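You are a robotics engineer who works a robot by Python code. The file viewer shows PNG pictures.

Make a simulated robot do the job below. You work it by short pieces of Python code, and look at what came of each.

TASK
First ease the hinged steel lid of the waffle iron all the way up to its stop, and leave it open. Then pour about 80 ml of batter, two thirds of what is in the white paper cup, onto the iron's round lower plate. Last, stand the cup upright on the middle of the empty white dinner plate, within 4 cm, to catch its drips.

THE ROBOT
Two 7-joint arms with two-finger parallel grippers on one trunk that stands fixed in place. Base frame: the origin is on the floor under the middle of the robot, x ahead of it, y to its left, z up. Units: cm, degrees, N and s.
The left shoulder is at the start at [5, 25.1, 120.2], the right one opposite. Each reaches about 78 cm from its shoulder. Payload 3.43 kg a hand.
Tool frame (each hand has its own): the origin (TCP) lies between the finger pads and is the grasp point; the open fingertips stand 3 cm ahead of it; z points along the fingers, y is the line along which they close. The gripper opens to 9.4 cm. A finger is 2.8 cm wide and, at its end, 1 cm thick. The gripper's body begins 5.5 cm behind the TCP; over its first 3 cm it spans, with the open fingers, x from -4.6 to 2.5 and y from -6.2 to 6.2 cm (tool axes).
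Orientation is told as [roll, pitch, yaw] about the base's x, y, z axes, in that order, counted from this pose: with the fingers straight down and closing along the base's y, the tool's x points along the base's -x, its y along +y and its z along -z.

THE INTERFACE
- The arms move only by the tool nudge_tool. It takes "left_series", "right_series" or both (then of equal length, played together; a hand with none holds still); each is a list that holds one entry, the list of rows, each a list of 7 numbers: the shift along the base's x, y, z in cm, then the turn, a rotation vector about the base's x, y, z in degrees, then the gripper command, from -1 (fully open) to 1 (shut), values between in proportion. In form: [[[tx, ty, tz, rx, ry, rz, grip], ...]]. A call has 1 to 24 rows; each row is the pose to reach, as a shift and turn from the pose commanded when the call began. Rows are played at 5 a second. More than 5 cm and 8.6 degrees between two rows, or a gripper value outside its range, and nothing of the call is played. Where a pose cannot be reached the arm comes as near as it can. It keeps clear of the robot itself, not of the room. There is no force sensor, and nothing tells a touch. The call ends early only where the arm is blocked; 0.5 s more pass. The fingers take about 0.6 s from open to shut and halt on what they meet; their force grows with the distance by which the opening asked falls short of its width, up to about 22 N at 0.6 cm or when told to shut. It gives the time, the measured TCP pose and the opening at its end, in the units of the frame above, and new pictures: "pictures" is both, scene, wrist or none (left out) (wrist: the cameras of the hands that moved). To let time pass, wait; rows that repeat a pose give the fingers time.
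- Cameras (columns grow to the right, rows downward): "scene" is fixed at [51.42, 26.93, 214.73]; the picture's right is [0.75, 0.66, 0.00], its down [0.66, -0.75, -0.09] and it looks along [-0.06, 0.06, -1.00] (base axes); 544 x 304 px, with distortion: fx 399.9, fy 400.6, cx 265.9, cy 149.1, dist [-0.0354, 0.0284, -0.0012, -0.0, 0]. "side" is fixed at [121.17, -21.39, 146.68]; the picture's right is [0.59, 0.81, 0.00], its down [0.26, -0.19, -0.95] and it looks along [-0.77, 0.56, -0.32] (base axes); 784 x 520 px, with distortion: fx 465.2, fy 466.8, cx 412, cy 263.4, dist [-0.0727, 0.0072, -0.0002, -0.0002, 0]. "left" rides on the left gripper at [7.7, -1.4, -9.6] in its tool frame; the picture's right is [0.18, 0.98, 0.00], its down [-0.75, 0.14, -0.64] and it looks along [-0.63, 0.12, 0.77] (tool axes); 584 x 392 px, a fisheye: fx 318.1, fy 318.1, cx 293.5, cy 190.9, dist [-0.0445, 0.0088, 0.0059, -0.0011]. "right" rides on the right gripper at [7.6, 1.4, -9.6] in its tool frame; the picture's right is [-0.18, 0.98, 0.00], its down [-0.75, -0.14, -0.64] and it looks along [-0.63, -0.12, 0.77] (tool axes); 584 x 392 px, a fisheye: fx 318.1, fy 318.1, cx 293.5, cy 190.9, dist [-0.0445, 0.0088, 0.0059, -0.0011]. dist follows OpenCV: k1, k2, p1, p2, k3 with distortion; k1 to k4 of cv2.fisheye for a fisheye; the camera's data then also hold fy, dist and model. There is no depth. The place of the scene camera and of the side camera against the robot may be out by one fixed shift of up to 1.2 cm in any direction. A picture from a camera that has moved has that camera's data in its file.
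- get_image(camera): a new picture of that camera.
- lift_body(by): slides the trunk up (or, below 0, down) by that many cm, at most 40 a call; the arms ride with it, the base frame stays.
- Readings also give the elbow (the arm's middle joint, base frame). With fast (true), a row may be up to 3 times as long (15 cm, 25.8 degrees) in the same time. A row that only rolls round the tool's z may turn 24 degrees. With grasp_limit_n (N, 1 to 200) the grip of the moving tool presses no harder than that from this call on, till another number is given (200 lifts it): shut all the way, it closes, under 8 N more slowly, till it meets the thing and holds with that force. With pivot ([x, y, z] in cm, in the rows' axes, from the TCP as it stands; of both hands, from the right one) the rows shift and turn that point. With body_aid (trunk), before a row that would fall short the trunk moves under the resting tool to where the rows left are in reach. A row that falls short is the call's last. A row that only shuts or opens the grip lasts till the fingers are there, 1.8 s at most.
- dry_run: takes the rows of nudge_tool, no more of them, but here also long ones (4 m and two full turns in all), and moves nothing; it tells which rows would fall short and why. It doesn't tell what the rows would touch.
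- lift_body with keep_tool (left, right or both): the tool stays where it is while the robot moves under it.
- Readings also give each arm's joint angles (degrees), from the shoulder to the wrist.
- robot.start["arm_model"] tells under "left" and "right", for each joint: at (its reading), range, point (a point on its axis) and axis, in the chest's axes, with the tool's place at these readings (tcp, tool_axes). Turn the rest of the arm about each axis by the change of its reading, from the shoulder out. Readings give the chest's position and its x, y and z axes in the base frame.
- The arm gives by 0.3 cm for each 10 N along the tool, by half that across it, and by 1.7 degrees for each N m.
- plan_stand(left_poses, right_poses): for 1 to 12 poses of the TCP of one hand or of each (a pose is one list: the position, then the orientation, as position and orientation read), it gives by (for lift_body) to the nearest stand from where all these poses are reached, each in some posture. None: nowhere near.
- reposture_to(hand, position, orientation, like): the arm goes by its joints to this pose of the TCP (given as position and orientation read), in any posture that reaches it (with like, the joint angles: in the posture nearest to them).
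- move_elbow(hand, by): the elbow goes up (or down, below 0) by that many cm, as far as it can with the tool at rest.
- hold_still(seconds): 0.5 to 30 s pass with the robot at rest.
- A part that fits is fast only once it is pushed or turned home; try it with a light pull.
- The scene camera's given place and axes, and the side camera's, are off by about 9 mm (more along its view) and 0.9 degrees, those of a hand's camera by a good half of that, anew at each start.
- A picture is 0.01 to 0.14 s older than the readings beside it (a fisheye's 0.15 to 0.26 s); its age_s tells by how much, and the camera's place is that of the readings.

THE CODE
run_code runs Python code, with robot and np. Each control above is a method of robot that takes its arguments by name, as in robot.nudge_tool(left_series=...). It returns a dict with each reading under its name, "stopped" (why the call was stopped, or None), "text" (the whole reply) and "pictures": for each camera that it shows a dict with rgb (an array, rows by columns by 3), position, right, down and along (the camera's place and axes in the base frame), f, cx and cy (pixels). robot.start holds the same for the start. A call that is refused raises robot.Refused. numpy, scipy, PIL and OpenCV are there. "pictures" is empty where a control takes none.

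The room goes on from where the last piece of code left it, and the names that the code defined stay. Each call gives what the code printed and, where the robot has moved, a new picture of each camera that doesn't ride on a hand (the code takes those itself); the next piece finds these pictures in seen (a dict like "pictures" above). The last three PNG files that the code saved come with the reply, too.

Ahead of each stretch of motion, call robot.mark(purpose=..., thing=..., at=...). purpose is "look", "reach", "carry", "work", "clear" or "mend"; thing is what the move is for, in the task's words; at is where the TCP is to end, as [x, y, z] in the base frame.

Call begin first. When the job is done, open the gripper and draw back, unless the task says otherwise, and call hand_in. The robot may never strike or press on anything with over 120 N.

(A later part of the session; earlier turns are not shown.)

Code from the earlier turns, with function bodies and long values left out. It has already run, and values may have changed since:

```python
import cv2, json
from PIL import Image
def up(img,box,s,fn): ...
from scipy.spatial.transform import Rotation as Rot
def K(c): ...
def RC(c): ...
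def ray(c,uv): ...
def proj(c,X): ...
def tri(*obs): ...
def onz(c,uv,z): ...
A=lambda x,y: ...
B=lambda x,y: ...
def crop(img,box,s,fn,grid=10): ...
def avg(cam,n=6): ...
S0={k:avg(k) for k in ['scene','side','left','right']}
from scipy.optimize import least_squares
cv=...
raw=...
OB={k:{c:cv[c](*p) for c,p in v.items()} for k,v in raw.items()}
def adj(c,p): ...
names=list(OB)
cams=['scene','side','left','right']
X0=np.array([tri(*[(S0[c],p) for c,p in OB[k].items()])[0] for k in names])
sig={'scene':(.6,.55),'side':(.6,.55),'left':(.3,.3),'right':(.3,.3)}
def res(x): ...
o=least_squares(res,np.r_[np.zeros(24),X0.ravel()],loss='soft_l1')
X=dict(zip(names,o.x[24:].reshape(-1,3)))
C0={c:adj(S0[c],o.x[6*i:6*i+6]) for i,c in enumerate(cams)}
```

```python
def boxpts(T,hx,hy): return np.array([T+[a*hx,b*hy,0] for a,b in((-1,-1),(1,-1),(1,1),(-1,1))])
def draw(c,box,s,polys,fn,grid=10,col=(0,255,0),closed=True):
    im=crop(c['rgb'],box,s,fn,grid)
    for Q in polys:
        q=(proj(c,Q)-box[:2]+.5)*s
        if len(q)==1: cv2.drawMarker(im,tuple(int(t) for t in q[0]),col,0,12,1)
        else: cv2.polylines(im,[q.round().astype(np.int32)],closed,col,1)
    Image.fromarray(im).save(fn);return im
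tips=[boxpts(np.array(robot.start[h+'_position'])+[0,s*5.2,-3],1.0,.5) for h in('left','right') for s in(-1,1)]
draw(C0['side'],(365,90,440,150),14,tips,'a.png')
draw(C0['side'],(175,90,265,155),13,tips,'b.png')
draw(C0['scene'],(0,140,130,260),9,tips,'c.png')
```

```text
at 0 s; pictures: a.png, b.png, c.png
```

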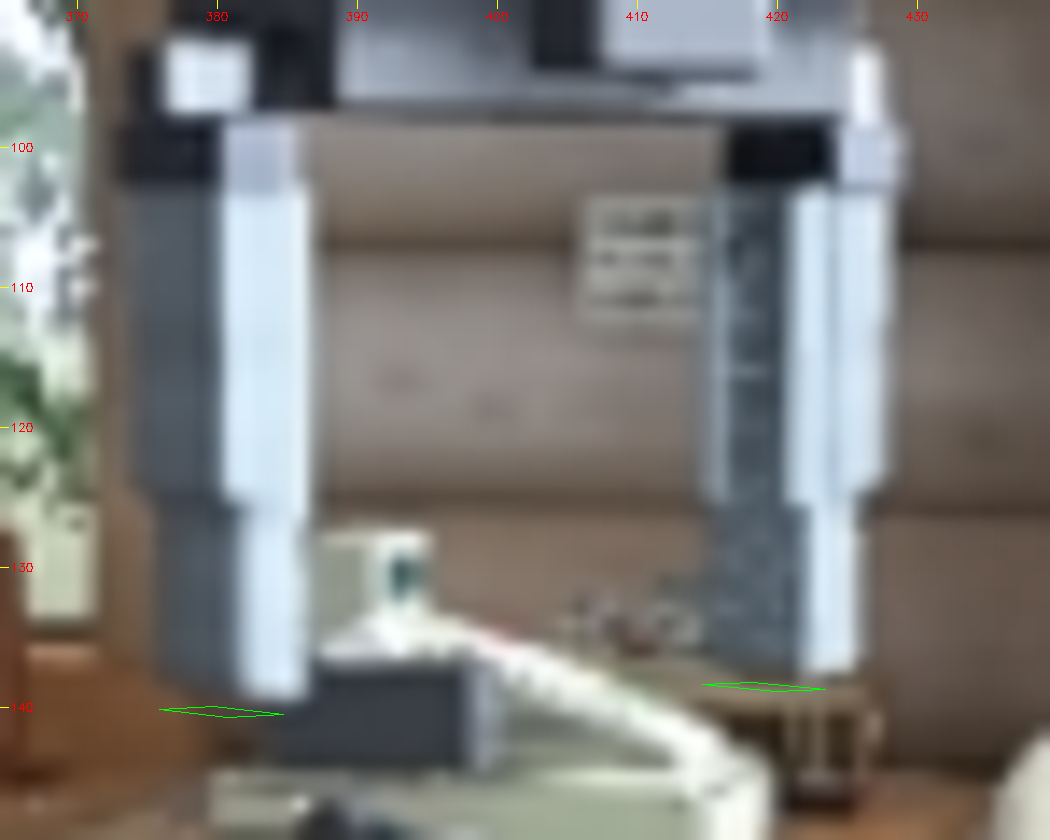

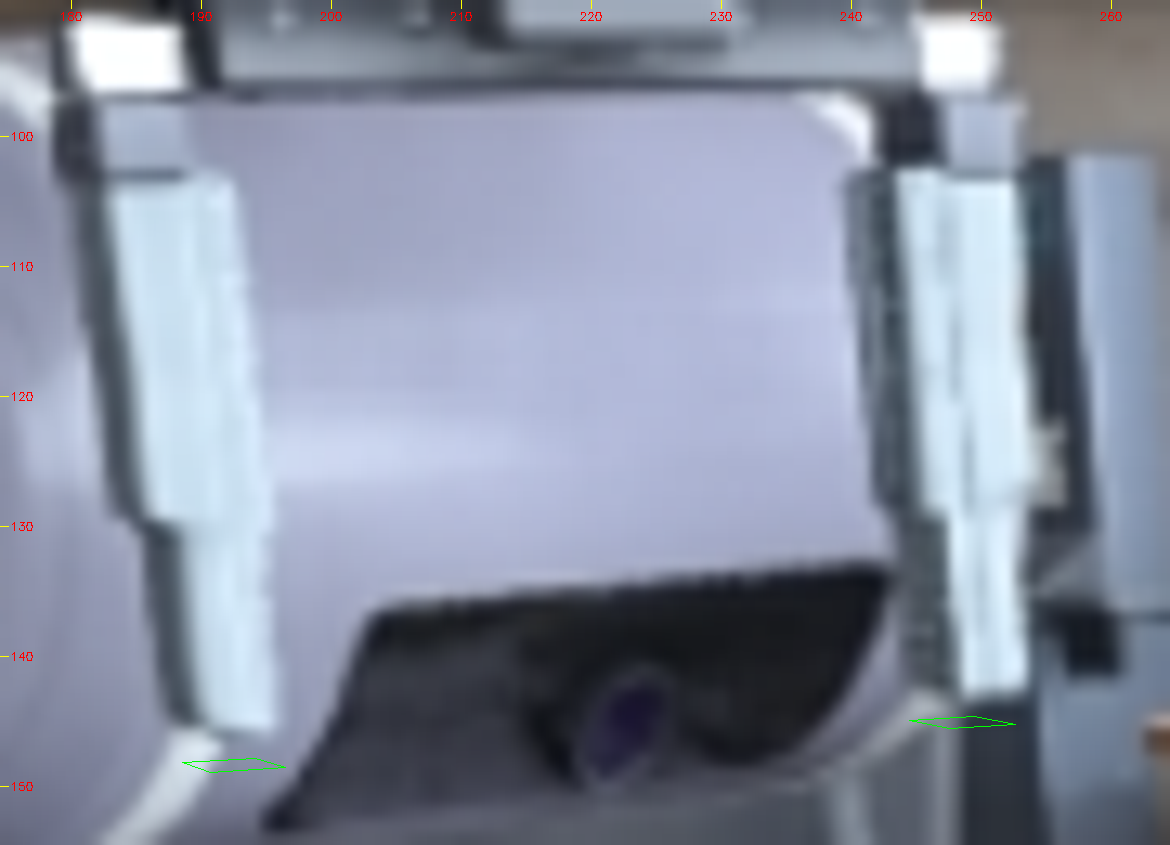

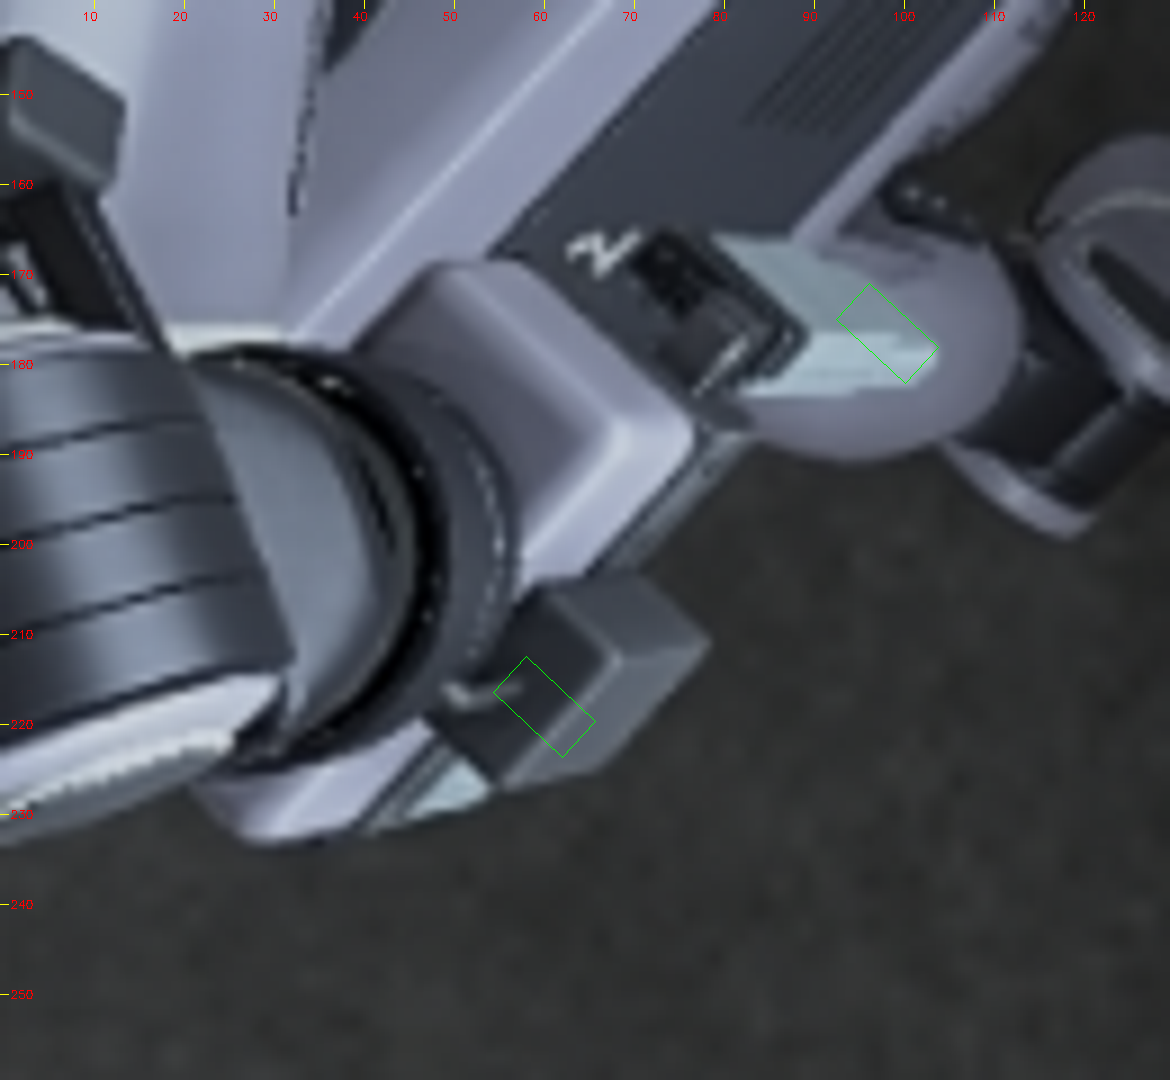

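```python
lp=np.array(robot.start['left_position']);rp=np.array(robot.start['right_position'])
known=[('side',lp+[0,-5.2,-3],(381.2,138.9)),('side',lp+[0,5.2,-3],(420.3,137.1)),('side',rp+[0,-5.2,-3],(191.7,145.4)),('side',rp+[0,5.2,-3],(249,142.7)),
('scene',rp+[0,5.2,-3],(98.3,176.7)),('scene',lp+[0,-5.2,-3],(218,92))]
OB['hL'].pop('scene',None)
def res2(x):
    r=list(res(x));C={c:adj(S0[c],x[6*i:6*i+6]) for i,c in enumerate(cams)};X=dict(zip(names,x[24:].reshape(-1,3)))
    for c,Xk,p in known: r+=list((proj(C[c],Xk)[0]-p)/0.8)
    for grp in(['bFR','bBR','bBL','bFL'],['kBR','kBL','kFR'],['aBR','aBL'],['hR','hL'],['f1','f2','f3']):
        z=np.array([X[k][2] for k in grp]);r+=list((z-z.mean())/0.1)
    return np.array(r)
o=least_squares(res2,o.x,loss='soft_l1')
print(o.x[:24].reshape(4,6).round(2)); X=dict(zip(names,o.x[24:].reshape(-1,3)))
CP={c:o.x[6*i:6*i+6].copy() for i,c in enumerate(cams)}
C0={c:adj(S0[c],CP[c]) for c in cams}
for c,Xk,p in known: print(c,(proj(C0[c],Xk)[0]-p).round(1))
O=np.mean([X[k] for k in['bFR','bBR','bBL','bFL']],0);O[2]=0
d=(X['bBR']-X['bFR'])+(X['bBL']-X['bFL']);e=(X['bFL']-X['bFR'])+(X['bBL']-X['bBR'])
psi=(np.arctan2(d[1],d[0])+np.arctan2(e[1],e[0])-np.pi/2)/2
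U=np.array([np.cos(psi),np.sin(psi),0]);V=np.array([-np.sin(psi),np.cos(psi),0]);Z=np.array([0,0,1.])
RI=np.array([U,V,Z]).T
def W(u,v=None,z=None):
    p=np.array(u,float) if v is None else np.array([u,v,z],float)
    return O+p@RI.T
def I(p): return ((np.array(p)-O)@RI).round(2)
print(O,np.degrees(psi))
for k in names: print(k,I(X[k]))
def circ(c,r,n=72,ax=None):
    t=np.linspace(0,2*np.pi,n,endpoint=False)
    a,b=(U,V) if ax is None else ax
    return np.array(c)+r*(np.outer(np.cos(t),a)+np.outer(np.sin(t),b))
def cdist(cam,c,r,pts,ax=None):
    q=proj(cam,circ(c,r,720,ax));out=[]
    cen=q.mean(0)
    for p in pts:
        d=np.linalg.norm(q-p,axis=1);i=d.argmin();t=q[(i+1)%720]-q[i-1];t/=np.linalg.norm(t)
        out.append((p[0]-q[i][0])*t[1]-(p[1]-q[i][1])*t[0])
    return out
def fitc(obs,x0):
    f=lambda x:np.concatenate([cdist(c,x[:3],x[3],np.array(p,float)) for c,p in obs])
    s=least_squares(f,x0,diff_step=1e-4);return s.x,np.abs(s.fun).max()
cs=lambda L:[(540+x/10-.5,275+y/10-.5) for x,y in L]; cc=lambda L:[(355+x/9-.5,45+y/9-.5) for x,y in L]
rim,e=fitc([(C0['side'],cs([(211,250),(260,208),(340,197),(440,205),(520,235),(572,290),(530,328),(440,340),(350,332),(260,302)])),(C0['scene'],cc([(355,143),(440,168),(494,275),(455,372),(360,417),(280,382),(228,270),(265,180)]))],[59.5,75,100.4,4.2])
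print('rim',rim.round(2),I(rim[:3]),e)
cA=lambda L:[A(*p) for p in L];cB=lambda L:[B(*p) for p in L]
pl,e=fitc([(C0['scene'],cA([(341,781),(508,945),(341,1116),(175,948),(224,830),(459,830),(459,1066),(224,1066)])),(C0['side'],cB([(50,780),(305,618),(557,790),(305,962)]))],[67,18,91,13])
print('plate',pl.round(2),I(pl[:3]),e)
cx,cy=rim[:2]
pol=[circ(rim[:3],rim[3]),circ([cx,cy,89.9],3.0),circ([cx,cy,97.5],3.95),circ([cx,cy,92.8],3.4)]
draw(C0['side'],(540,275,640,365),10,pol,'a.png');draw(C0['scene'],(360,50,420,105),16,pol+[circ([cx,cy,94],3.3)],'b.png')
draw(C0['side'],(400,110,680,330),4,[],'c.png')
```

```text
[[-0.24 -0.36 -0.62 -0.07 -0.63  0.35]
 [-0.55  0.04 -0.08  0.36 -0.42  0.28]
 [ 0.05  0.11  0.    0.13 -0.   -0.03]
 [-0.16 -0.19 -0.02 -0.26 -0.01  0.1 ]]
side [ 0.  -0.2]
side [-0.1 -0. ]
side [0.6 0.3]
side [-0.3  0. ]
scene [0.2 0. ]
scene [-0.9  0. ]
[45.62826701 46.25083114  0.        ] 45.22356239508789
bFR [-14.98 -12.72  96.8 ]
bBR [ 14.93 -12.52  96.77]
bBL [14.97 12.58 96.81]
bFL [-14.93  12.66  96.86]
hR [-15.85  -4.77 101.47]
hL [-15.95   4.64 101.48]
kBR [ 15.5   -4.88 101.01]
kBL [ 15.54   5.01 100.94]
kFR [ 11.62  -4.93 100.89]
aBR [ 14.37  -2.89 102.46]
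aBL [ 14.46   2.59 102.51]
sw [-18.63  -9.51  92.46]
f2 [ 10.38 -14.05  89.77]
f1 [-10.68 -14.13  89.77]
f3 [10.52 14.59 89.78]
plug [ 34.42  -7.97 104.94]
cord [32.53 -7.95 91.81]
rim [ 59.37  74.56 100.57   4.41] [ 29.77  10.19 100.57] 0.6621889387750448
plate [67.59 18.33 91.43 12.58] [ -4.35 -35.26  91.43] 0.2791423773912604
at 0 s; pictures: a.png, b.png, c.png
```

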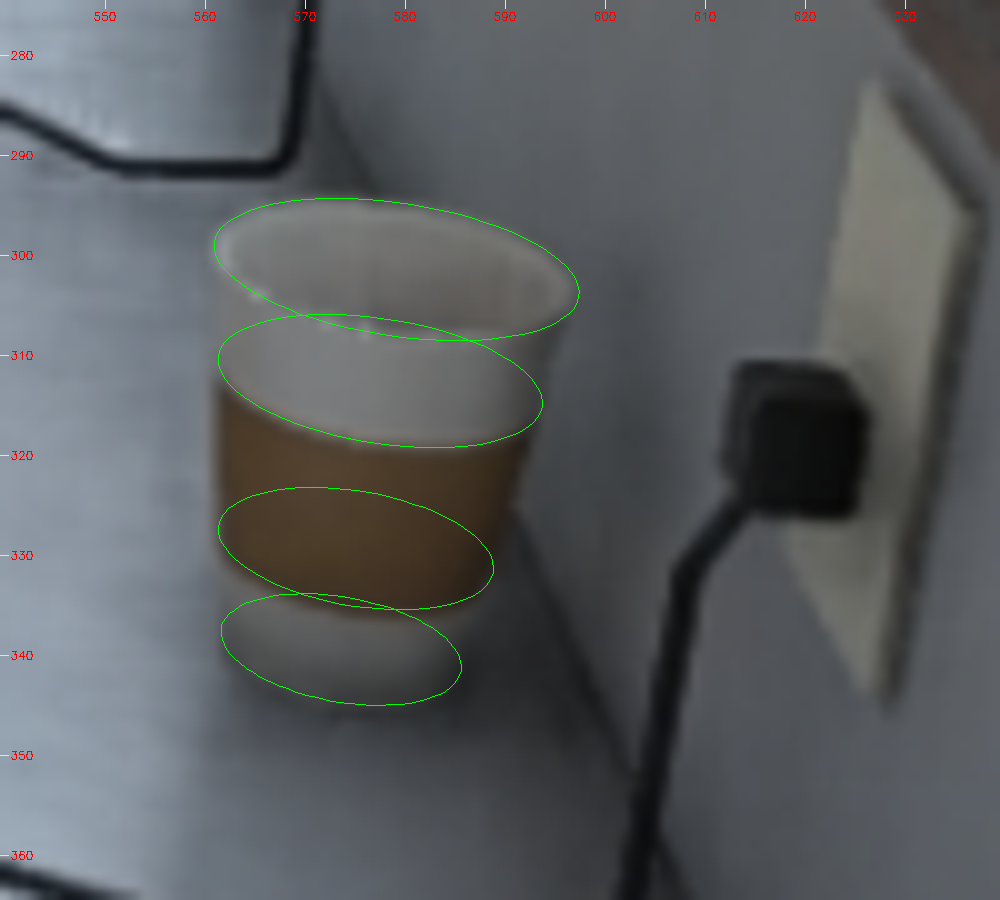

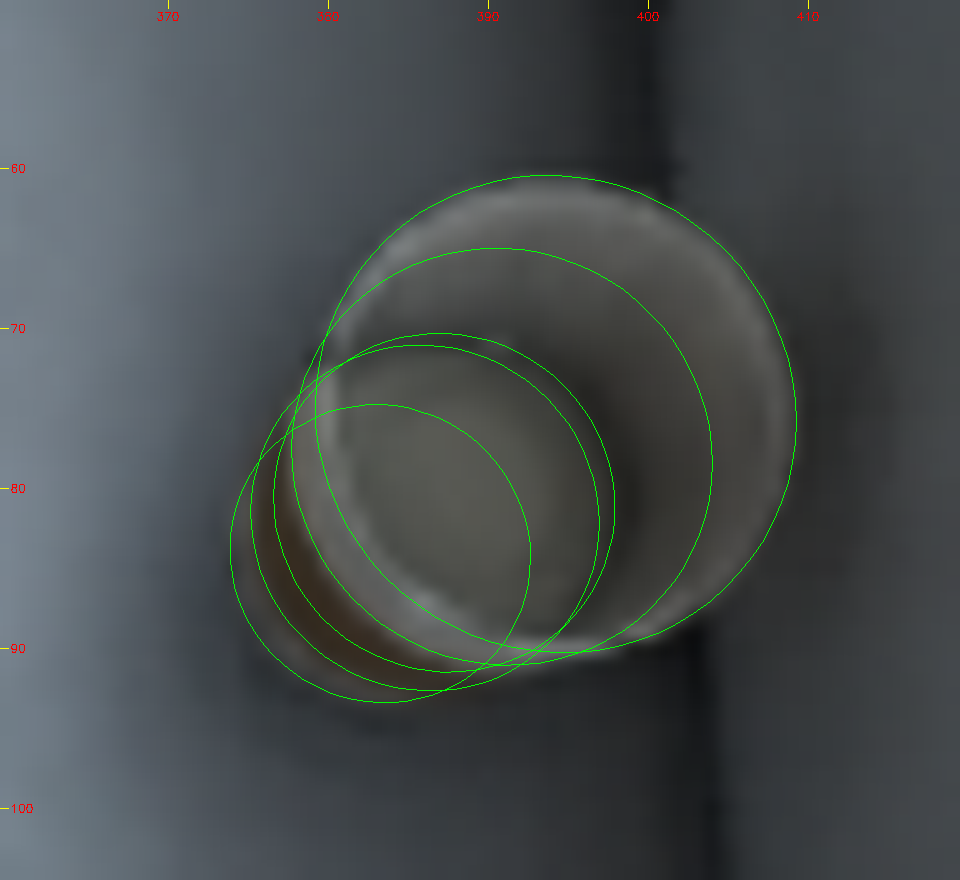

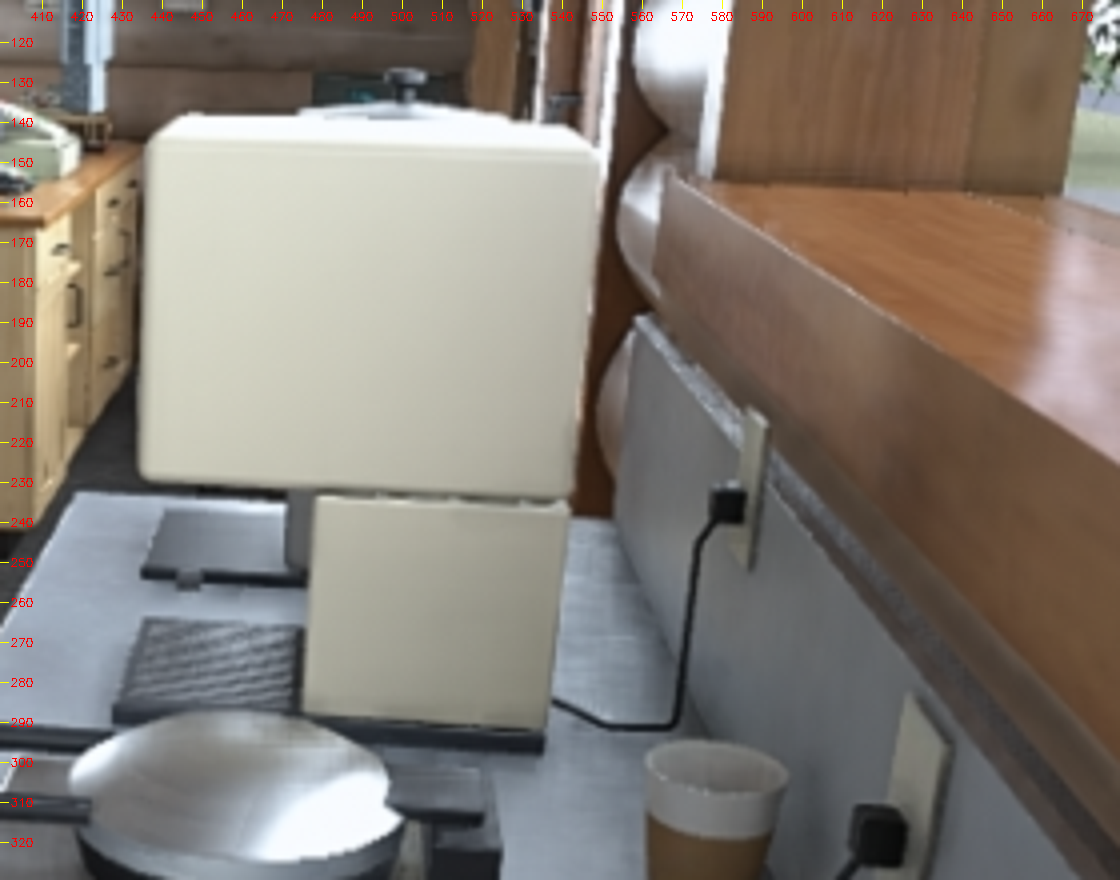

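```python
print('machine',I(onz(C0['side'],(535.5,297),89.6)),I(onz(C0['side'],(428,290),89.6)),I(onz(C0['scene'],A(200,42),89.6)),I(onz(C0['scene'],A(618,24),89.6)))
print('wall',I(onz(C0['scene'],(404,100),89.6)),'edge',I(onz(C0['scene'],A(70,800),89.6)),'shoulder',I([5,25.1,120.2]))
R0=np.diag([-1.,1,-1])
def Rof(o): return Rot.from_euler('xyz',o,degrees=True).as_matrix()@R0
def ori(R): return Rot.from_matrix(R@R0).as_euler('xyz',degrees=True).round(2).tolist()
def rv(ax,deg): return Rot.from_rotvec(np.array(ax,float)/np.linalg.norm(ax)*np.radians(deg)).as_matrix()
AM=robot.start['arm_model']['left']
def fk(q,chest=(0,0,120.18)):
    R=np.eye(3);t=np.zeros(3);pts=[]
    for i in range(7):
        p=np.array(AM['point'][i]);pts.append(R@p+t+chest)
        Ri=rv(AM['axis'][i],q[i]-AM['at'][i]);t=R@(p-Ri@p)+t;R=R@Ri
    return R@np.array(AM['tcp'])+t+chest,R@np.array(AM['tool_axes']).T,pts
lo,hi=np.array(AM['range']).T
def ik(p,R,q0,cz=120.18,w=0.01):
    def f(q):
        a,b,_=fk(q,(0,0,cz));return np.r_[a-p,np.degrees(Rot.from_matrix(b@R.T).as_rotvec())*.3,(q-q0)*w]
    s=least_squares(f,np.clip(q0,lo+.1,hi-.1),bounds=(lo,hi));return s.x,np.linalg.norm(s.fun[:6])
cmd=[lp.copy(),Rof(robot.start['left_orientation']),-1.0]
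def gw(w): return float(np.clip(1-2*w/9.4,-1,1))
def rows_of(poses,base=None):
    p0,Rb=(base or cmd)[:2]
    return [[*map(float,p-p0),*map(float,np.degrees(Rot.from_matrix(R@Rb.T).as_rotvec())),float(g)] for p,R,g in poses]
def slerp(Ra,Rb,s): return Rot.from_rotvec(Rot.from_matrix(Rb@Ra.T).as_rotvec()*s).as_matrix()@Ra
def Rlid(a):
    a=np.radians(a);z=np.cos(a)*U-np.sin(a)*Z;return np.array([V,np.cross(z,V),z]).T
def Rcup(pitch,yaw):
    h=rv(Z,yaw)@U;a=np.radians(pitch);z=np.cos(a)*h-np.sin(a)*Z;x=np.sin(a)*h+np.cos(a)*Z;return np.array([x,np.cross(z,x),z]).T
bar0=np.array([-15.9,0,101.5]);hg=np.array([13.5,0,100.8])
def bar(th,hg_=None):
    h=hg if hg_ is None else hg_
    return W(h+rv([0,1,0],th)@(bar0-h))
Rg=Rlid(42)
pre=bar(0)-7*Rg[:,2]
path=[(lp+(pre-lp)*s,slerp(cmd[1],Rg,s),-1+s*(gw(4.4)+1)) for s in np.linspace(0,1,11)[1:]]+[(bar(0),Rg,0)]+[(bar(t),Rg,0) for t in range(10,111,10)]
r=robot.dry_run(left_series=[rows_of(path)]);print(r['text'])
q=np.array(AM['at'])
for p,R,g in path:
    q,e=ik(p,R,q);print(I(p),q.round(0),round(e,2),I(fk(q)[2][3]))
```

```text
machine [22.54 37.66 89.6 ] [-11.49  37.41  89.6 ] [-11.23  36.69  89.6 ] [22.56 36.41 89.6 ]
wall [36.07  4.78 89.6 ] edge [-24.54 -23.06  89.6 ] shoulder [-43.63  13.94 120.2 ]
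left hand would fall short: row 2, 3, 4, 5, 6, 7, 8, 9, 10, 11, 12, 13, 14, 15, 16, 17, 22 (row 2: the arm would meet the robot's body; short by 3.7 cm and 6.0 degrees; no clear posture reaches the last pose from here; it does with the tool turned by [21.0, -21.0, 0.0] degrees about the base axes; with body_aid the robot looks for a place from which the rows are in reach)
[-14.79   2.62 138.75] [162. -21. 120.  78.  26. 104. 126.] 0.01 [-43.08   0.85 146.97]
[-15.49   2.33 135.13] [170. -23. 132.  91.  20.  90. 127.] 0.1 [-46.56   2.36 147.5 ]
[-16.19   2.04 131.51] [170. -23. 136.  97.  19.  83. 124.] 2.01 [-46.55   2.23 147.45]
[-16.89   1.75 127.9 ] [170. -23. 140. 103.  18.  75. 123.] 3.61 [-46.56   2.09 147.39]
[-17.59   1.45 124.28] [170. -23. 145. 110.  17.  64. 122.] 4.86 [-46.59   1.93 147.31]
[-18.3    1.16 120.66] [170. -23. 147. 119.  20.  52. 115.] 5.74 [-46.6    1.87 147.28]
[-19.     0.87 117.04] [170. -23. 147. 131.  34.  36.  96.] 6.37 [-46.6    1.87 147.28]
[-19.7    0.58 113.42] [170. -23. 147. 144.  72.  23.  52.] 6.43 [-46.6    1.87 147.28]
[-20.4    0.29 109.8 ] [166. -23. 147. 144.  81.  24.  41.] 7.48 [-45.2    0.46 146.73]
[-21.1   -0.   106.18] [155. -23. 147. 144. 105.  27.  16.] 8.96 [-41.82  -2.94 144.69]
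[-15.9  -0.  101.5] [135. -23. 147. 144. 152.  40. -19.] 5.48 [-36.46  -8.35 138.64]
[-15.33   0.   106.59] [150. -23. 147. 144. 137.  29. -11.] 5.2 [-40.25  -4.53 143.34]
[-13.89   0.   111.51] [161. -23. 147. 144. 127.  23.  -6.] 4.31 [-43.75  -1.01 145.98]
[-11.61   0.   116.11] [168. -23. 147. 139. 102.  16.  16.] 3.4 [-45.94   1.2  147.04]
[ -8.57   0.   120.23] [170. -23. 147. 130.  58.  14.  60.] 1.93 [-46.5    1.77 147.25]
[ -4.86  -0.   123.77] [168. -23. 146. 120.  30.  17.  89.] 0.11 [-45.81   1.12 147.01]
[ -0.59  -0.   126.61] [162. -19. 141. 109.  27.  23.  90.] 0.01 [-42.55   0.85 146.95]
[  4.1    0.   128.67] [157. -13. 137.  96.  26.  28.  90.] 0.01 [-38.42   0.96 146.52]
[  9.08   0.   129.87] [150.  -6. 134.  82.  24.  33.  91.] 0.01 [-33.76   1.28 145.31]
[ 14.2   0.  130.2] [143.   1. 133.  66.  23.  38.  93.] 0.02 [-28.74   1.89 143.04]
[ 19.29   0.   129.63] [133.  10. 132.  47.  23.  45.  96.] 0.03 [-23.39   3.07 139.2 ]
[ 24.21  -0.   128.19] [118.  24. 132.  12.  23.  57. 103.] 0.42 [-17.     6.46 131.34]
at 0 s; pictures: scene, side
```

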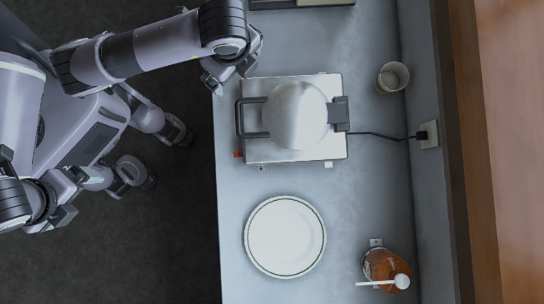

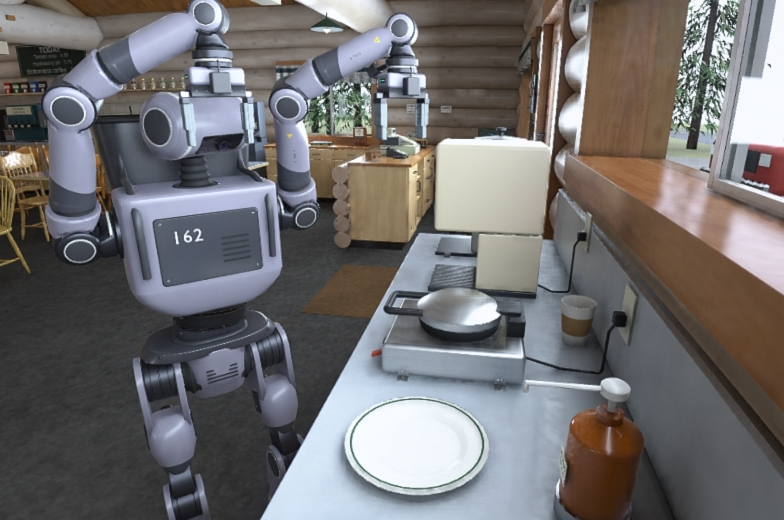

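```python
rng=np.random.default_rng(0)
def sols(p,R,cz=120.18,n=60):
    out=[]
    for i in range(n):
        q,e=ik(p,R,rng.uniform(lo,hi),cz,w=0.002)
        if e<0.1: out.append(q)
    return out
def show(name,p,R,cz=120.18,n=50):
    print(name)
    s=sorted(sols(p,R,cz,n),key=lambda q:(q[5]>0,q[2]));last=None
    for q in s:
        if last is None or np.abs(q-last).max()>18:
            print('  ',q.round(0),'elb',fk(q,(0,0,cz))[2][3].round(0),I(fk(q,(0,0,cz))[2][3]).round(0));last=q
show('start',lp,cmd[1])
show('handle42',bar(0),Rlid(42))
show('open',bar(103),Rlid(42))
cup=np.array([29.8,10.2,97])
Rc=Rcup(22,-18)
show('cup',W(cup)-1.2*Rc[:,2],Rc,108)
```

```text
start
   [ 160.  -13.  119.   64. -154. -115.  -47.] elb [ 16.  20. 148.] [-39.   3. 148.]
   [160. -13. 119.  64.  26. 115. 133.] elb [ 16.  20. 148.] [-39.   3. 148.]
   [170.  -5. 141.  64.  10. 111. 146.] elb [ 12.  24. 149.] [-40.   8. 149.]
handle42
open
   [ 130.   42. -134.   39.   91.  -64.  -53.] elb [ 23.  44. 134.] [-17.  14. 134.]
   [114.  46. -86.  39.  56. -77. -57.] elb [ 25.  45. 129.] [-15.  14. 129.]
   [102.  43. -49.  39.  30. -83. -64.] elb [ 27.  44. 126.] [-14.  12. 126.]
   [ 94.  27.   6.  39. -19. -85. -81.] elb [ 31.  39. 124.] [-15.   5. 124.]
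   [-43. 146.  14.  39. 121. -55. -56.] elb [ 24.  41. 137.] [-19.  12. 137.]
   [ 97.  19.  29.  39. -42. -80. -89.] elb [ 32.  36. 125.] [-17.   2. 125.]
   [-46. 141.  32.  39. 104. -60. -53.] elb [ 23.  43. 136.] [-18.  13. 136.]
   [-55. 135.  64.  39.  77. -69. -53.] elb [ 24.  45. 132.] [-16.  14. 132.]
   [109.   9.  70.  39. -84. -67. -96.] elb [ 32.  32. 130.] [-20.  -1. 130.]
   [-58. 134.  73.  39.  71. -71. -54.] elb [ 24.  45. 131.] [-16.  14. 131.]
   [ 134.   39. -147.   39.  -77.   60.  127.] elb [ 23.  43. 135.] [-18.  13. 135.]
   [ 103.   43.  -54.   39. -147.   83.  117.] elb [ 27.  44. 127.] [-15.  12. 127.]
   [  98.   39.  -32.   39. -164.   85.  111.] elb [ 28.  43. 125.] [-14.  10. 125.]
   [ 95.  25.  10.  39. 156.  84.  97.] elb [ 32.  38. 124.] [-16.   4. 124.]
   [-43. 147.  12.  39. -57.  54. 123.] elb [ 24.  41. 137.] [-19.  12. 137.]
   [-49. 139.  43.  39. -86.  63. 127.] elb [ 23.  44. 134.] [-17.  14. 134.]
   [110.   9.  73.  39.  93.  66.  84.] elb [ 32.  32. 130.] [-20.  -1. 130.]
   [117.   8.  94.  39.  70.  58.  85.] elb [ 31.  31. 133.] [-21.  -0. 133.]
   [130.  13. 131.  39.  24.  48.  97.] elb [ 28.  33. 137.] [-22.   4. 137.]
   [134.  18. 147.  39.   1.  47. 105.] elb [ 26.  35. 138.] [-21.   6. 138.]
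cup
   [ 112.   63. -147.   44.  143.   -5.  161.] elb [ 19.  51. 112.] [-15.  22. 112.]
   [  92.   69. -102.   44.   90.  -15. -171.] elb [ 18.  52. 108.] [-16.  24. 108.]
   [  80.   69.  -82.   44.   81.  -19. -172.] elb [ 17.  52. 106.] [-16.  24. 106.]
   [-66. 139. -27.  44. -74. -23.  76.] elb [ 26.  45. 115.] [-15.  13. 115.]
   [ 53.  57. -13.  44.  51. -35. 172.] elb [ 19.  50. 100.] [-16.  21. 100.]
   [ -63.  123.   13.   44. -130.   -6.   90.] elb [ 21.  50. 114.] [-15.  20. 114.]
   [ -64.  121.   19.   44. -153.   -5.  108.] elb [ 20.  50. 113.] [-15.  21. 113.]
   [-66. 119.  27.  44. 164.  -4. 144.] elb [ 19.  51. 113.] [-15.  22. 112.]
   [ 56.  40.  29.  44.  23. -46. 150.] elb [24. 45. 97.] [-16.  14.  97.]
   [ 64.  32.  49.  44.   8. -49. 137.] elb [27. 42. 98.] [-16.  10.  98.]
   [ 74.  27.  69.  44.  -8. -49. 124.] elb [ 30.  40. 102.] [-15.   7. 102.]
   [108.  34. 136.  44. -60. -30.  83.] elb [ 28.  43. 114.] [-15.  10. 114.]
   [ 108.   65. -135.   44.  -64.    8.    0.] elb [ 19.  52. 111.] [-15.  23. 111.]
   [  75.   68.  -73.   44. -102.   21.    6.] elb [ 17.  52. 105.] [-16.  24. 105.]
   [  55.   61.  -26.   44. -122.   32.   -3.] elb [ 19.  51. 101.] [-16.  22. 101.]
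   [-65. 120.  21.  44.  15.   5. -62.] elb [ 20.  50. 113.] [-15.  21. 113.]
   [-66. 119.  27.  44. -15.   4. -37.] elb [ 19.  51. 113.] [-15.  22. 113.]
   [  59.   37.   36.   44. -162.   48.  -34.] elb [26. 44. 97.] [-16.  13.  97.]
   [ 79.  26.  79.  44. 164.  48. -63.] elb [ 30.  40. 103.] [-15.   6. 103.]
   [ 91.  26. 102.  44. 147.  43. -77.] elb [ 31.  40. 108.] [-15.   6. 108.]
   [109.  35. 138.  44. 118.  30. -98.] elb [ 28.  43. 114.] [-15.  10. 114.]
at 0 s; pictures: none, as the robot has not moved
```

```python
for j4 in(2,20,40,100,120,130,144):
    q=np.array(AM['at']);q[3]=j4;pt=fk(q)[2];print(j4,np.linalg.norm(pt[5]-pt[1]).round(1),end='; ')
print()
for a in(55,70,85): show('handle%d'%a,bar(0),Rlid(a),n=40)
```

```text
2 58.6; 20 58.4; 40 56.4; 100 40.7; 120 32.7; 130 28.4; 144 21.9; 
handle55
   [  91.   75. -100.  144.   51.  -99.   23.] elb [ 15.  53. 120.] [-17.  27. 120.]
   [  31.   65.  -34.  144.   40. -115.    7.] elb [ 13.  52. 109.] [-19.  27. 109.]
   [-29. 147.   7. 144.  60. -55.  53.] elb [ 19.  41. 141.] [-22.  15. 141.]
   [  15.  -16.   12.  144.  -40. -115.  -89.] elb [14. 17. 93.] [-42.   2.  93.]
   [-35. 128.  18. 144.  59. -73.  42.] elb [ 17.  48. 135.] [-19.  21. 135.]
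   [-50. 113.  38. 144.  56. -87.  32.] elb [ 16.  52. 127.] [-17.  25. 127.]
   [ 103.   74. -112.  144. -128.   96. -155.] elb [ 15.  53. 122.] [-17.  27. 122.]
   [ -29.  147.    7.  144. -120.   55. -127.] elb [ 19.  41. 141.] [-22.  15. 141.]
   [ 16. -21.  15. 144. 137. 111.  87.] elb [15. 15. 94.] [-44.  -0.  94.]
handle70
   [ 77.  78. -78. 137.  68. -96.  12.] elb [ 13.  54. 119.] [-18.  28. 119.]
   [  58.   76.  -58.  137.   66. -100.   10.] elb [ 13.  54. 116.] [-18.  28. 116.]
   [  28.   63.  -22.  137.   57. -115.    2.] elb [ 13.  51. 109.] [-19.  27. 109.]
   [-23. 147.   1. 137.  85. -40.  26.] elb [ 16.  41. 142.] [-24.  17. 142.]
   [-29. 120.  18. 137.  78. -67.  21.] elb [ 14.  51. 133.] [-19.  25. 133.]
   [ 140.   70. -147.  137. -106.   78. -162.] elb [ 14.  53. 128.] [-18.  27. 128.]
   [  88.   78.  -90.  137. -111.   94. -167.] elb [ 13.  54. 120.] [-18.  28. 120.]
   [ -23.  147.    1.  137.  -95.   40. -154.] elb [ 16.  41. 142.] [-24.  17. 142.]
   [ -48.  107.   42.  137. -107.   82. -163.] elb [ 13.  53. 126.] [-18.  28. 126.]
handle85
   [ 141.   72. -147.  127.   92.  -76.    4.] elb [ 13.  53. 127.] [-18.  28. 127.]
   [ 121.   77. -123.  127.   88.  -84.    4.] elb [ 13.  54. 123.] [-18.  29. 123.]
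   [ 96.  79. -96. 127.  86. -89.   3.] elb [ 13.  54. 121.] [-18.  29. 121.]
   [ 57.  77. -53. 127.  82. -98.   3.] elb [ 13.  54. 117.] [-18.  29. 117.]
   [  37.   70.  -29.  127.   77. -107.    1.] elb [ 13.  53. 112.] [-18.  28. 112.]
   [-22. 147.  -3. 127. 120. -37.  -9.] elb [ 16.  41. 142.] [-24.  17. 142.]
   [-28. 117.  18. 127.  97. -66.   3.] elb [ 13.  51. 132.] [-19.  26. 132.]
   [-66. 102.  64. 127.  88. -86.   4.] elb [ 13.  54. 123.] [-18.  29. 123.]
   [ 139.  -23.  144.  127. -115.  -41. -118.] elb [ 25.  15. 140.] [-37.  -7. 140.]
   [-22. 147.  -3. 127. -60.  37. 171.] elb [ 16.  41. 142.] [-24.  17. 142.]
   [139. -23. 144. 127.  65.  41.  62.] elb [ 25.  15. 140.] [-37.  -7. 140.]
at 0 s; pictures: none, as the robot has not moved
```

```python
def Rlid2(a,lean,sx=-1):
    a=np.radians(a);z=np.cos(a)*U-np.sin(a)*Z;x=sx*V;y=np.cross(z,x)
    R=np.array([x,y,z]).T
    return rv(np.cross(z,V),lean)@R   # lean>0: fingers point toward +v
def fam(p,R,cz=120.18):
    out=[]
    for j3 in range(-140,141,20):
        best=None
        for q0 in([60,60,j3,120,-110,80,0],[20,20,j3,120,120,80,0],[120,0,j3,120,40,50,0]):
            q0=np.array(q0,float)
            def f(q):
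                a,b,_=fk(q,(0,0,cz));return np.r_[a-p,np.degrees(Rot.from_matrix(b@R.T).as_rotvec())*.3,(q[2]-j3)*.3]
            l=lo.copy();h=hi.copy();l[5]=0;l[6]=-400;h[6]=400;l[4]=-300;h[4]=300
            s=least_squares(f,q0,bounds=(l,h),max_nfev=40)
            if s.cost<0.01: best=s.x;break
        if best is not None: out.append(best)
    return out
for a,l in((0,0),(15,0),(30,20),(45,20),(60,0),(60,15),(68,0)):
    print(a,l)
    for q in fam(bar(0),Rlid2(a,l)): print('   ',q.round(0),fk(q)[2][3].round(0))
```

```text
0 0
    [  13.   54.  -60.  138. -235.  115.   -2.] [ 10.  48. 102.]
    [  -5.   44.  -40.  138. -243.  102.  -11.] [ 5. 45. 98.]
    [ -20.   22.  -20.  138. -252.   77.  -21.] [-3. 35. 93.]
    [ -28.  -22.   -0.  138. -262.   33.  -33.] [-6. 14. 95.]
15 0
    [   4.   48.  -40.  144. -221.  112.  -13.] [ 8. 46. 99.]
    [ -13.   24.  -20.  144. -233.   91.  -32.] [ 1. 37. 93.]
30 20
    [ 113.   37. -140.  136. -119.  113.   64.] [ 28.  42. 128.]
45 20
    [ 121.   43. -140.  135. -111.  100.   50.] [ 25.  45. 131.]
    [ 104.   53. -120.  135. -119.  114.   43.] [ 24.  48. 124.]
    [  10.  -20.   -0.  135. -248.  102.  -79.] [12. 15. 93.]
    [ -59.  137.   40.  135. -111.  100.   50.] [ 25.  45. 131.]
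60 0
    [ 130.   70. -140.  142. -118.   85.   27.] [ 15.  53. 127.]
    [ 112.   74. -120.  142. -121.   92.   23.] [ 14.  53. 123.]
    [  94.   76. -100.  142. -122.   96.   20.] [ 14.  54. 120.]
    [  75.   76.  -80.  142. -124.  100.   18.] [ 14.  54. 118.]
    [  56.   74.  -60.  142. -126.  104.   15.] [ 14.  53. 116.]
    [  38.   70.  -40.  142. -130.  110.   10.] [ 13.  53. 112.]
    [ -34.  123.   20.  142. -115.   72.   34.] [ 16.  50. 133.]
    [ -50.  110.   40.  142. -118.   85.   27.] [ 15.  53. 127.]
60 15
    [ 128.   54. -140.  134. -105.   90.   33.] [ 21.  48. 130.]
    [ 111.   61. -120.  134. -110.  102.   30.] [ 20.  50. 125.]
    [  93.   64. -100.  134. -115.  110.   26.] [ 20.  51. 121.]
    [-38. 144.  20. 134. -98.  70.  38.] [ 21.  42. 138.]
    [ -52.  126.   40.  134. -105.   90.   33.] [ 21.  48. 130.]
68 0
    [ 133.   72. -140.  138. -109.   82.   19.] [ 14.  53. 126.]
    [ 115.   76. -120.  138. -111.   88.   17.] [ 13.  54. 123.]
    [  97.   78. -100.  138. -113.   93.   15.] [ 13.  54. 121.]
    [  78.   78.  -80.  138. -114.   96.   14.] [ 13.  54. 119.]
    [  60.   76.  -60.  138. -116.  100.   12.] [ 13.  54. 117.]
    [  42.   72.  -40.  138. -119.  106.    8.] [ 13.  53. 113.]
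    [ -31.  119.   20.  138. -105.   70.   23.] [ 14.  51. 132.]
    [ -47.  108.   40.  138. -109.   82.   19.] [ 14.  53. 126.]
    [ -65.  104.   60.  138. -111.   88.   17.] [ 13.  54. 123.]
at 0 s; pictures: none, as the robot has not moved
```

```python
Rg=Rlid2(62,0)
qs=np.array(AM['at'])
for back in(10,14):
  for j3 in(-60,-100):
    pre=bar(0)+back*Z-1*U
    def f(q):
        a,b,_=fk(q);return np.r_[a-pre,np.degrees(Rot.from_matrix(b@Rg.T).as_rotvec())*.3,(q[2]-j3)*.3]
    s=least_squares(f,[90,75,j3,130,-115,95,15],bounds=(lo,hi));qe=s.x
    print(back,j3,qe.round(0),round(s.cost,3))
    for t in np.linspace(0,1,9):
        p,R,pt=fk(qs+(qe-qs)*t);d=(pre-lp)/np.linalg.norm(pre-lp);e=p-lp
        print('   tcp',I(p).round(0),'wr',I(pt[5]).round(0),'elb',I(pt[3]).round(0),'off',np.linalg.norm(e-d*np.clip(e@d,0,np.linalg.norm(pre-lp))).round(0))
```

```text
10 -60 [  82.   73.  -60.  140. -102.  115.   14.] 0.008
   tcp [-14.   3. 142.] wr [-14.   3. 161.] elb [-39.   3. 147.] off 0.0
   tcp [-15.  20. 137.] wr [ -8.  17. 154.] elb [-32.   4. 146.] off 18.0
   tcp [-24.  30. 136.] wr [-10.  29. 149.] elb [-26.   6. 143.] off 29.0
   tcp [-35.  30. 141.] wr [-18.  35. 148.] elb [-22.   8. 139.] off 34.0
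   tcp [-39.  20. 146.] wr [-26.  33. 151.] elb [-18.  10. 135.] off 31.0
   tcp [-36.   7. 146.] wr [-30.  24. 153.] elb [-16.  13. 130.] off 22.0
   tcp [-28.  -2. 138.] wr [-30.  12. 150.] elb [-15.  17. 126.] off 14.0
   tcp [-20.  -5. 125.] wr [-27.   3. 141.] elb [-15.  21. 122.] off 8.0
   tcp [-17.   0. 111.] wr [-26.   0. 128.] elb [-16.  26. 120.] off 0.0
10 -100 [ 119.   74. -100.  140.  -98.  105.   16.] 0.0
   tcp [-14.   3. 142.] wr [-14.   3. 161.] elb [-39.   3. 147.] off 0.0
   tcp [-16.  23. 139.] wr [-11.  21. 157.] elb [-34.   6. 147.] off 20.0
   tcp [-29.  34. 138.] wr [-18.  34. 154.] elb [-29.   9. 146.] off 35.0
   tcp [-43.  32. 142.] wr [-29.  38. 153.] elb [-25.  11. 144.] off 41.0
   tcp [-49.  20. 146.] wr [-38.  33. 155.] elb [-22.  14. 141.] off 39.0
   tcp [-44.   5. 146.] wr [-41.  22. 156.] elb [-19.  17. 137.] off 30.0
   tcp [-32.  -4. 140.] wr [-37.   9. 152.] elb [-18.  20. 134.] off 19.0
   tcp [-21.  -6. 127.] wr [-30.   1. 142.] elb [-17.  23. 129.] off 9.0
   tcp [-17.  -0. 112.] wr [-26.  -0. 128.] elb [-17.  27. 125.] off 0.0
14 -60 [ 92.  74. -61. 137. -96. 115.  11.] 0.608
   tcp [-14.   3. 142.] wr [-14.   3. 161.] elb [-39.   3. 147.] off 0.0
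   tcp [-15.  20. 137.] wr [ -9.  17. 155.] elb [-33.   4. 146.] off 18.0
   tcp [-24.  31. 136.] wr [-11.  30. 150.] elb [-27.   6. 144.] off 30.0
   tcp [-35.  31. 140.] wr [-19.  36. 149.] elb [-22.   9. 140.] off 35.0
   tcp [-41.  22. 145.] wr [-27.  35. 151.] elb [-19.  11. 136.] off 33.0
   tcp [-38.  10. 146.] wr [-32.  26. 153.] elb [-16.  15. 132.] off 25.0
   tcp [-30.  -0. 140.] wr [-32.  15. 151.] elb [-15.  18. 128.] off 16.0
   tcp [-21.  -4. 129.] wr [-28.   6. 144.] elb [-15.  22. 124.] off 8.0
   tcp [-17.   0. 115.] wr [-25.   1. 132.] elb [-17.  27. 121.] off 0.0
14 -100 [ 128.   72. -100.  136.  -91.  108.   14.] 0.0
   tcp [-14.   3. 142.] wr [-14.   3. 161.] elb [-39.   3. 147.] off 0.0
   tcp [-16.  23. 139.] wr [-12.  21. 158.] elb [-34.   6. 147.] off 20.0
   tcp [-29.  34. 138.] wr [-19.  34. 154.] elb [-30.   9. 146.] off 35.0
   tcp [-43.  33. 141.] wr [-30.  39. 153.] elb [-26.  12. 145.] off 41.0
   tcp [-49.  22. 145.] wr [-40.  35. 155.] elb [-23.  15. 142.] off 40.0
   tcp [-46.   8. 146.] wr [-43.  24. 156.] elb [-21.  18. 139.] off 32.0
   tcp [-35.  -2. 141.] wr [-39.  11. 153.] elb [-19.  20. 135.] off 21.0
   tcp [-23.  -5. 130.] wr [-32.   3. 145.] elb [-18.  24. 131.] off 10.0
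   tcp [-17.  -0. 116.] wr [-26.  -0. 132.] elb [-18.  27. 127.] off 0.0
at 0 s; pictures: none, as the robot has not moved
```

```python
Rg=Rlid2(66,0)
pre=bar(0)+13.5*Z-3.0*U
def iksw(p,R,j3,q0,cz=120.18):
    def f(q):
        a,b,_=fk(q,(0,0,cz));return np.r_[a-p,np.degrees(Rot.from_matrix(b@R.T).as_rotvec())*.3,(q[2]-j3)*.3]
    s=least_squares(f,np.clip(q0,lo+.1,hi-.1),bounds=(lo,hi));return s.x,s.cost
qe,c=iksw(pre,Rg,-105,[120,72,-105,135,-95,100,14]);print(qe.round(0),c,fk(qe)[2][3].round(1))
robot.mark(purpose='reach',thing='handle of the waffle iron lid',at=bar(0).round(1).tolist())
try:
    r=robot.reposture_to(hand='left',position=pre.round(2).tolist(),orientation=ori(Rg),like=qe.round(1).tolist())
    print(r['text']); cmd[0]=pre.round(2);cmd[1]=Rg
    c=robot.get_image(camera='left')['pictures']['left'];Image.fromarray(c['rgb']).resize((1168,784),Image.BICUBIC).save('a.png')
except robot.Refused as e: print('refused',e)
```

```text
[ 133.   71. -105.  137.  -85.  106.   17.] 7.869308793750887e-25 [ 13.8  52.6 127.6]
clock: 7.0
left_position: [32.32, 32.83, 115.08]
left_orientation: [-23.8, 0.1, 135.3]
left_grip_width: 9.41
left_joint angles: [126.6, 71.8, -98.6, 137.3, -85.9, 107.2, 16.9]
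left_elbow: [14.08, 52.87, 126.83]
right_position: [27.94, 1.24, 142.33]
right_orientation: [0.0, -0.1, 0.0]
right_grip_width: 9.38
right_joint angles: [158.1, -3.3, -104.2, 54.8, -22.5, 114.6, -114.9]
right_elbow: [16.34, -21.5, 147.64]
trunk travel left (down, up): [-41.7, 1.4]
chest position: [-0.04, 0.05, 120.33]
chest axes: [[1.0, 0.0, 0.0], [0.0, 1.0, -0.0001], [0.0, 0.0001, 1.0]]
at 7 s; pictures: scene, side, a.png
```

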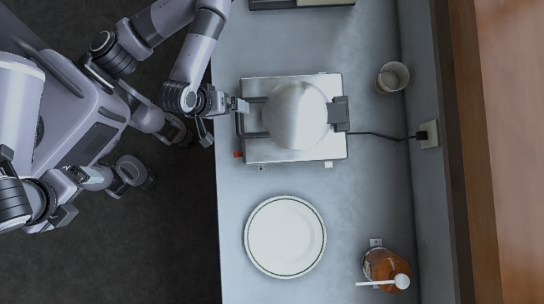

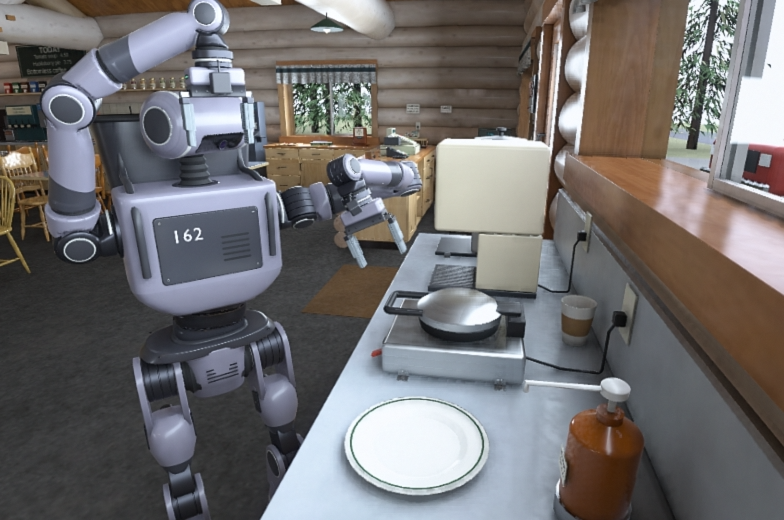

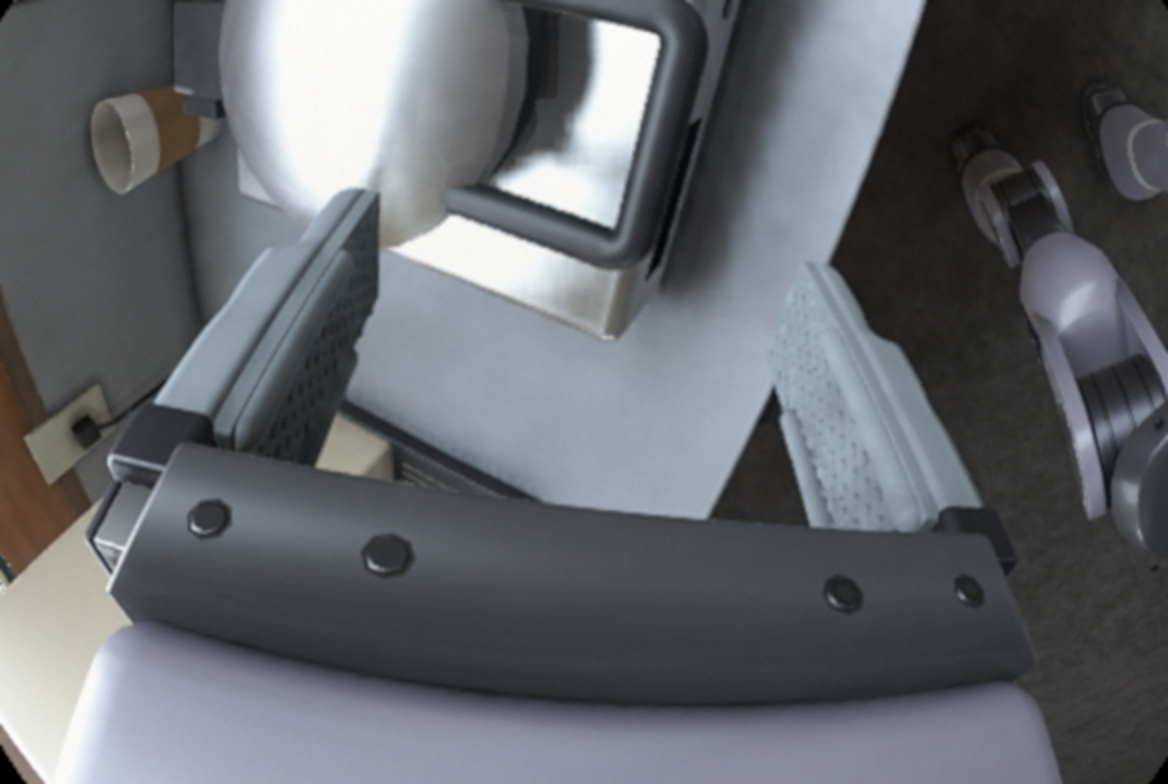

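```python
def adjL(c):
    # correction of the left camera, held in the camera's own axes
    Rc0=RC(S0['left']);Rc=RC(c);M=Rc.T@Rc0
    return adj(c,np.r_[M@CP['left'][:3],M@CP['left'][3:]])
L1=adjL(avg('left',3))
def line(a,b,n=12): return np.linspace(a,b,n)
mod=[line(W(-15.9,-4.7,101.5),W(-15.9,4.7,101.5)),line(W(-15.9,4.7,101.5),W(-8,4.7,101.5)),line(W(-15.9,-4.7,101.5),W(-8,-4.7,101.5)),X['bFL'][None],X['kBL'][None],X['aBL'][None],circ(rim[:3],rim[3]),circ([cx,cy,97.5],3.95)]
draw(L1,(30,0,380,190),3.4,mod,'a.png',closed=False)
def ease(n): 
    s=np.linspace(0,1,n+1)[1:];return s*s*(3-2*s)
def bez(ps,s):
    ps=[np.array(p,float) for p in ps]
    while len(ps)>1: ps=[a+(b-a)*s for a,b in zip(ps,ps[1:])]
    return ps[0]
g0=bar(0)+0.0*Rg[:,2]
app=[(bez([cmd[0],g0-6*Rg[:,2]+0.5*U,g0],s),Rg,-1+min(1,s*1.8)*(gw(4.6)+1)) for s in ease(9)]
def pit(th): return np.interp(th,[0,10,70,100,115],[66,66,44,42,28])
arc=[(bar(t),Rlid2(pit(t),0),1) for t in range(8,113,8)]
r=robot.dry_run(left_series=[rows_of(app+arc)]);print(r['text'])
q=np.array(r.get('left_joint angles',[126.6,71.8,-98.6,137.3,-85.9,107.2,16.9]))
for p,R,g in app+arc:
    q,e=ik(p,R,q,120.3);print(I(p),q.round(0),round(e,2),I(fk(q)[2][3]))
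```

```text
every row is in reach
[-1.8830e+01 -1.0000e-02  1.1445e+02] [126.  72. -99. 138. -87. 107.  17.] 0.0 [-17.51  26.91 126.48]
[-18.62  -0.   113.02] [ 124.   73. -101.  139.  -90.  105.   17.] 0.0 [-17.49  27.12 125.91]
[-18.29  -0.   111.01] [ 122.   74. -103.  140.  -94.  103.   18.] 0.0 [-17.47  27.39 125.15]
[-17.86  -0.   108.75] [ 119.   75. -105.  141.  -98.  100.   18.] 0.0 [-17.46  27.64 124.35]
[-17.37  -0.   106.51] [ 116.   76. -108.  141. -103.   97.   18.] 0.0 [-17.45  27.83 123.62]
[-16.85  -0.   104.51] [ 113.   76. -110.  140. -108.   95.   18.] 0.0 [-17.44  27.94 123.02]
[-16.38  -0.   102.92] [ 111.   76. -112.  140. -111.   92.   18.] 0.0 [-17.41  27.97 122.59]
[-16.03  -0.   101.88] [ 109.   76. -113.  139. -113.   91.   18.] 0.0 [-17.39  27.97 122.32]
[-15.9  -0.  101.5] [ 109.   76. -114.  139. -114.   90.   18.] 0.0 [-17.38  27.96 122.23]
[-15.52   0.   105.58] [ 114.   77. -109.  138. -106.   95.   14.] 0.01 [-17.65  28.32 123.1 ]
[-14.57   0.   109.58] [ 119.   76. -106.  136. -102.  100.   11.] 0.0 [-17.76  28.28 124.02]
[-13.07   0.   113.4 ] [ 123.   75. -103.  133. -100.  104.    7.] 0.0 [-17.8   28.08 124.95]
[-11.06   0.   116.97] [ 126.   74. -101.  128. -100.  106.    2.] 0.0 [-17.81  27.78 125.84]
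[ -8.57   0.   120.23] [ 129.   73. -100.  122. -102.  108.   -4.] 0.0 [-17.79  27.37 126.65]
[ -5.65   0.   123.12] [ 130.   71.  -99.  115. -105.  107.  -10.] 0.0 [-17.73  26.86 127.4 ]
[ -2.36  -0.   125.57] [ 131.   69. -100.  108. -109.  105.  -17.] 0.0 [-17.62  26.23 128.08]
[  1.24  -0.   127.53] [ 131.   67. -100.  101. -113.  102.  -23.] 0.0 [-17.45  25.45 128.67]
[  5.08   0.   128.98] [ 131.   65. -101.   92. -116.   97.  -28.] 0.0 [-17.2   24.42 129.23]
[  9.08   0.   129.87] [ 129.   62. -101.   81. -117.   92.  -34.] 0.01 [-16.84  22.81 129.87]
[ 13.17   0.   130.21] [ 127.   58. -102.   69. -117.   86.  -40.] 0.01 [-16.43  20.73 130.37]
[ 17.27   0.   129.97] [ 123.   53. -101.   55. -116.   79.  -47.] 0.01 [-15.99  17.96 130.66]
[ 21.29   0.   129.16] [ 119.   49. -102.   44. -117.   70.  -51.] 0.01 [-15.57  15.5  130.19]
[ 25.16  -0.   127.8 ] [ 114.   46. -102.   36. -119.   58.  -51.] 0.01 [-15.1   13.73 128.89]
at 7 s; pictures: scene, side, a.png
```

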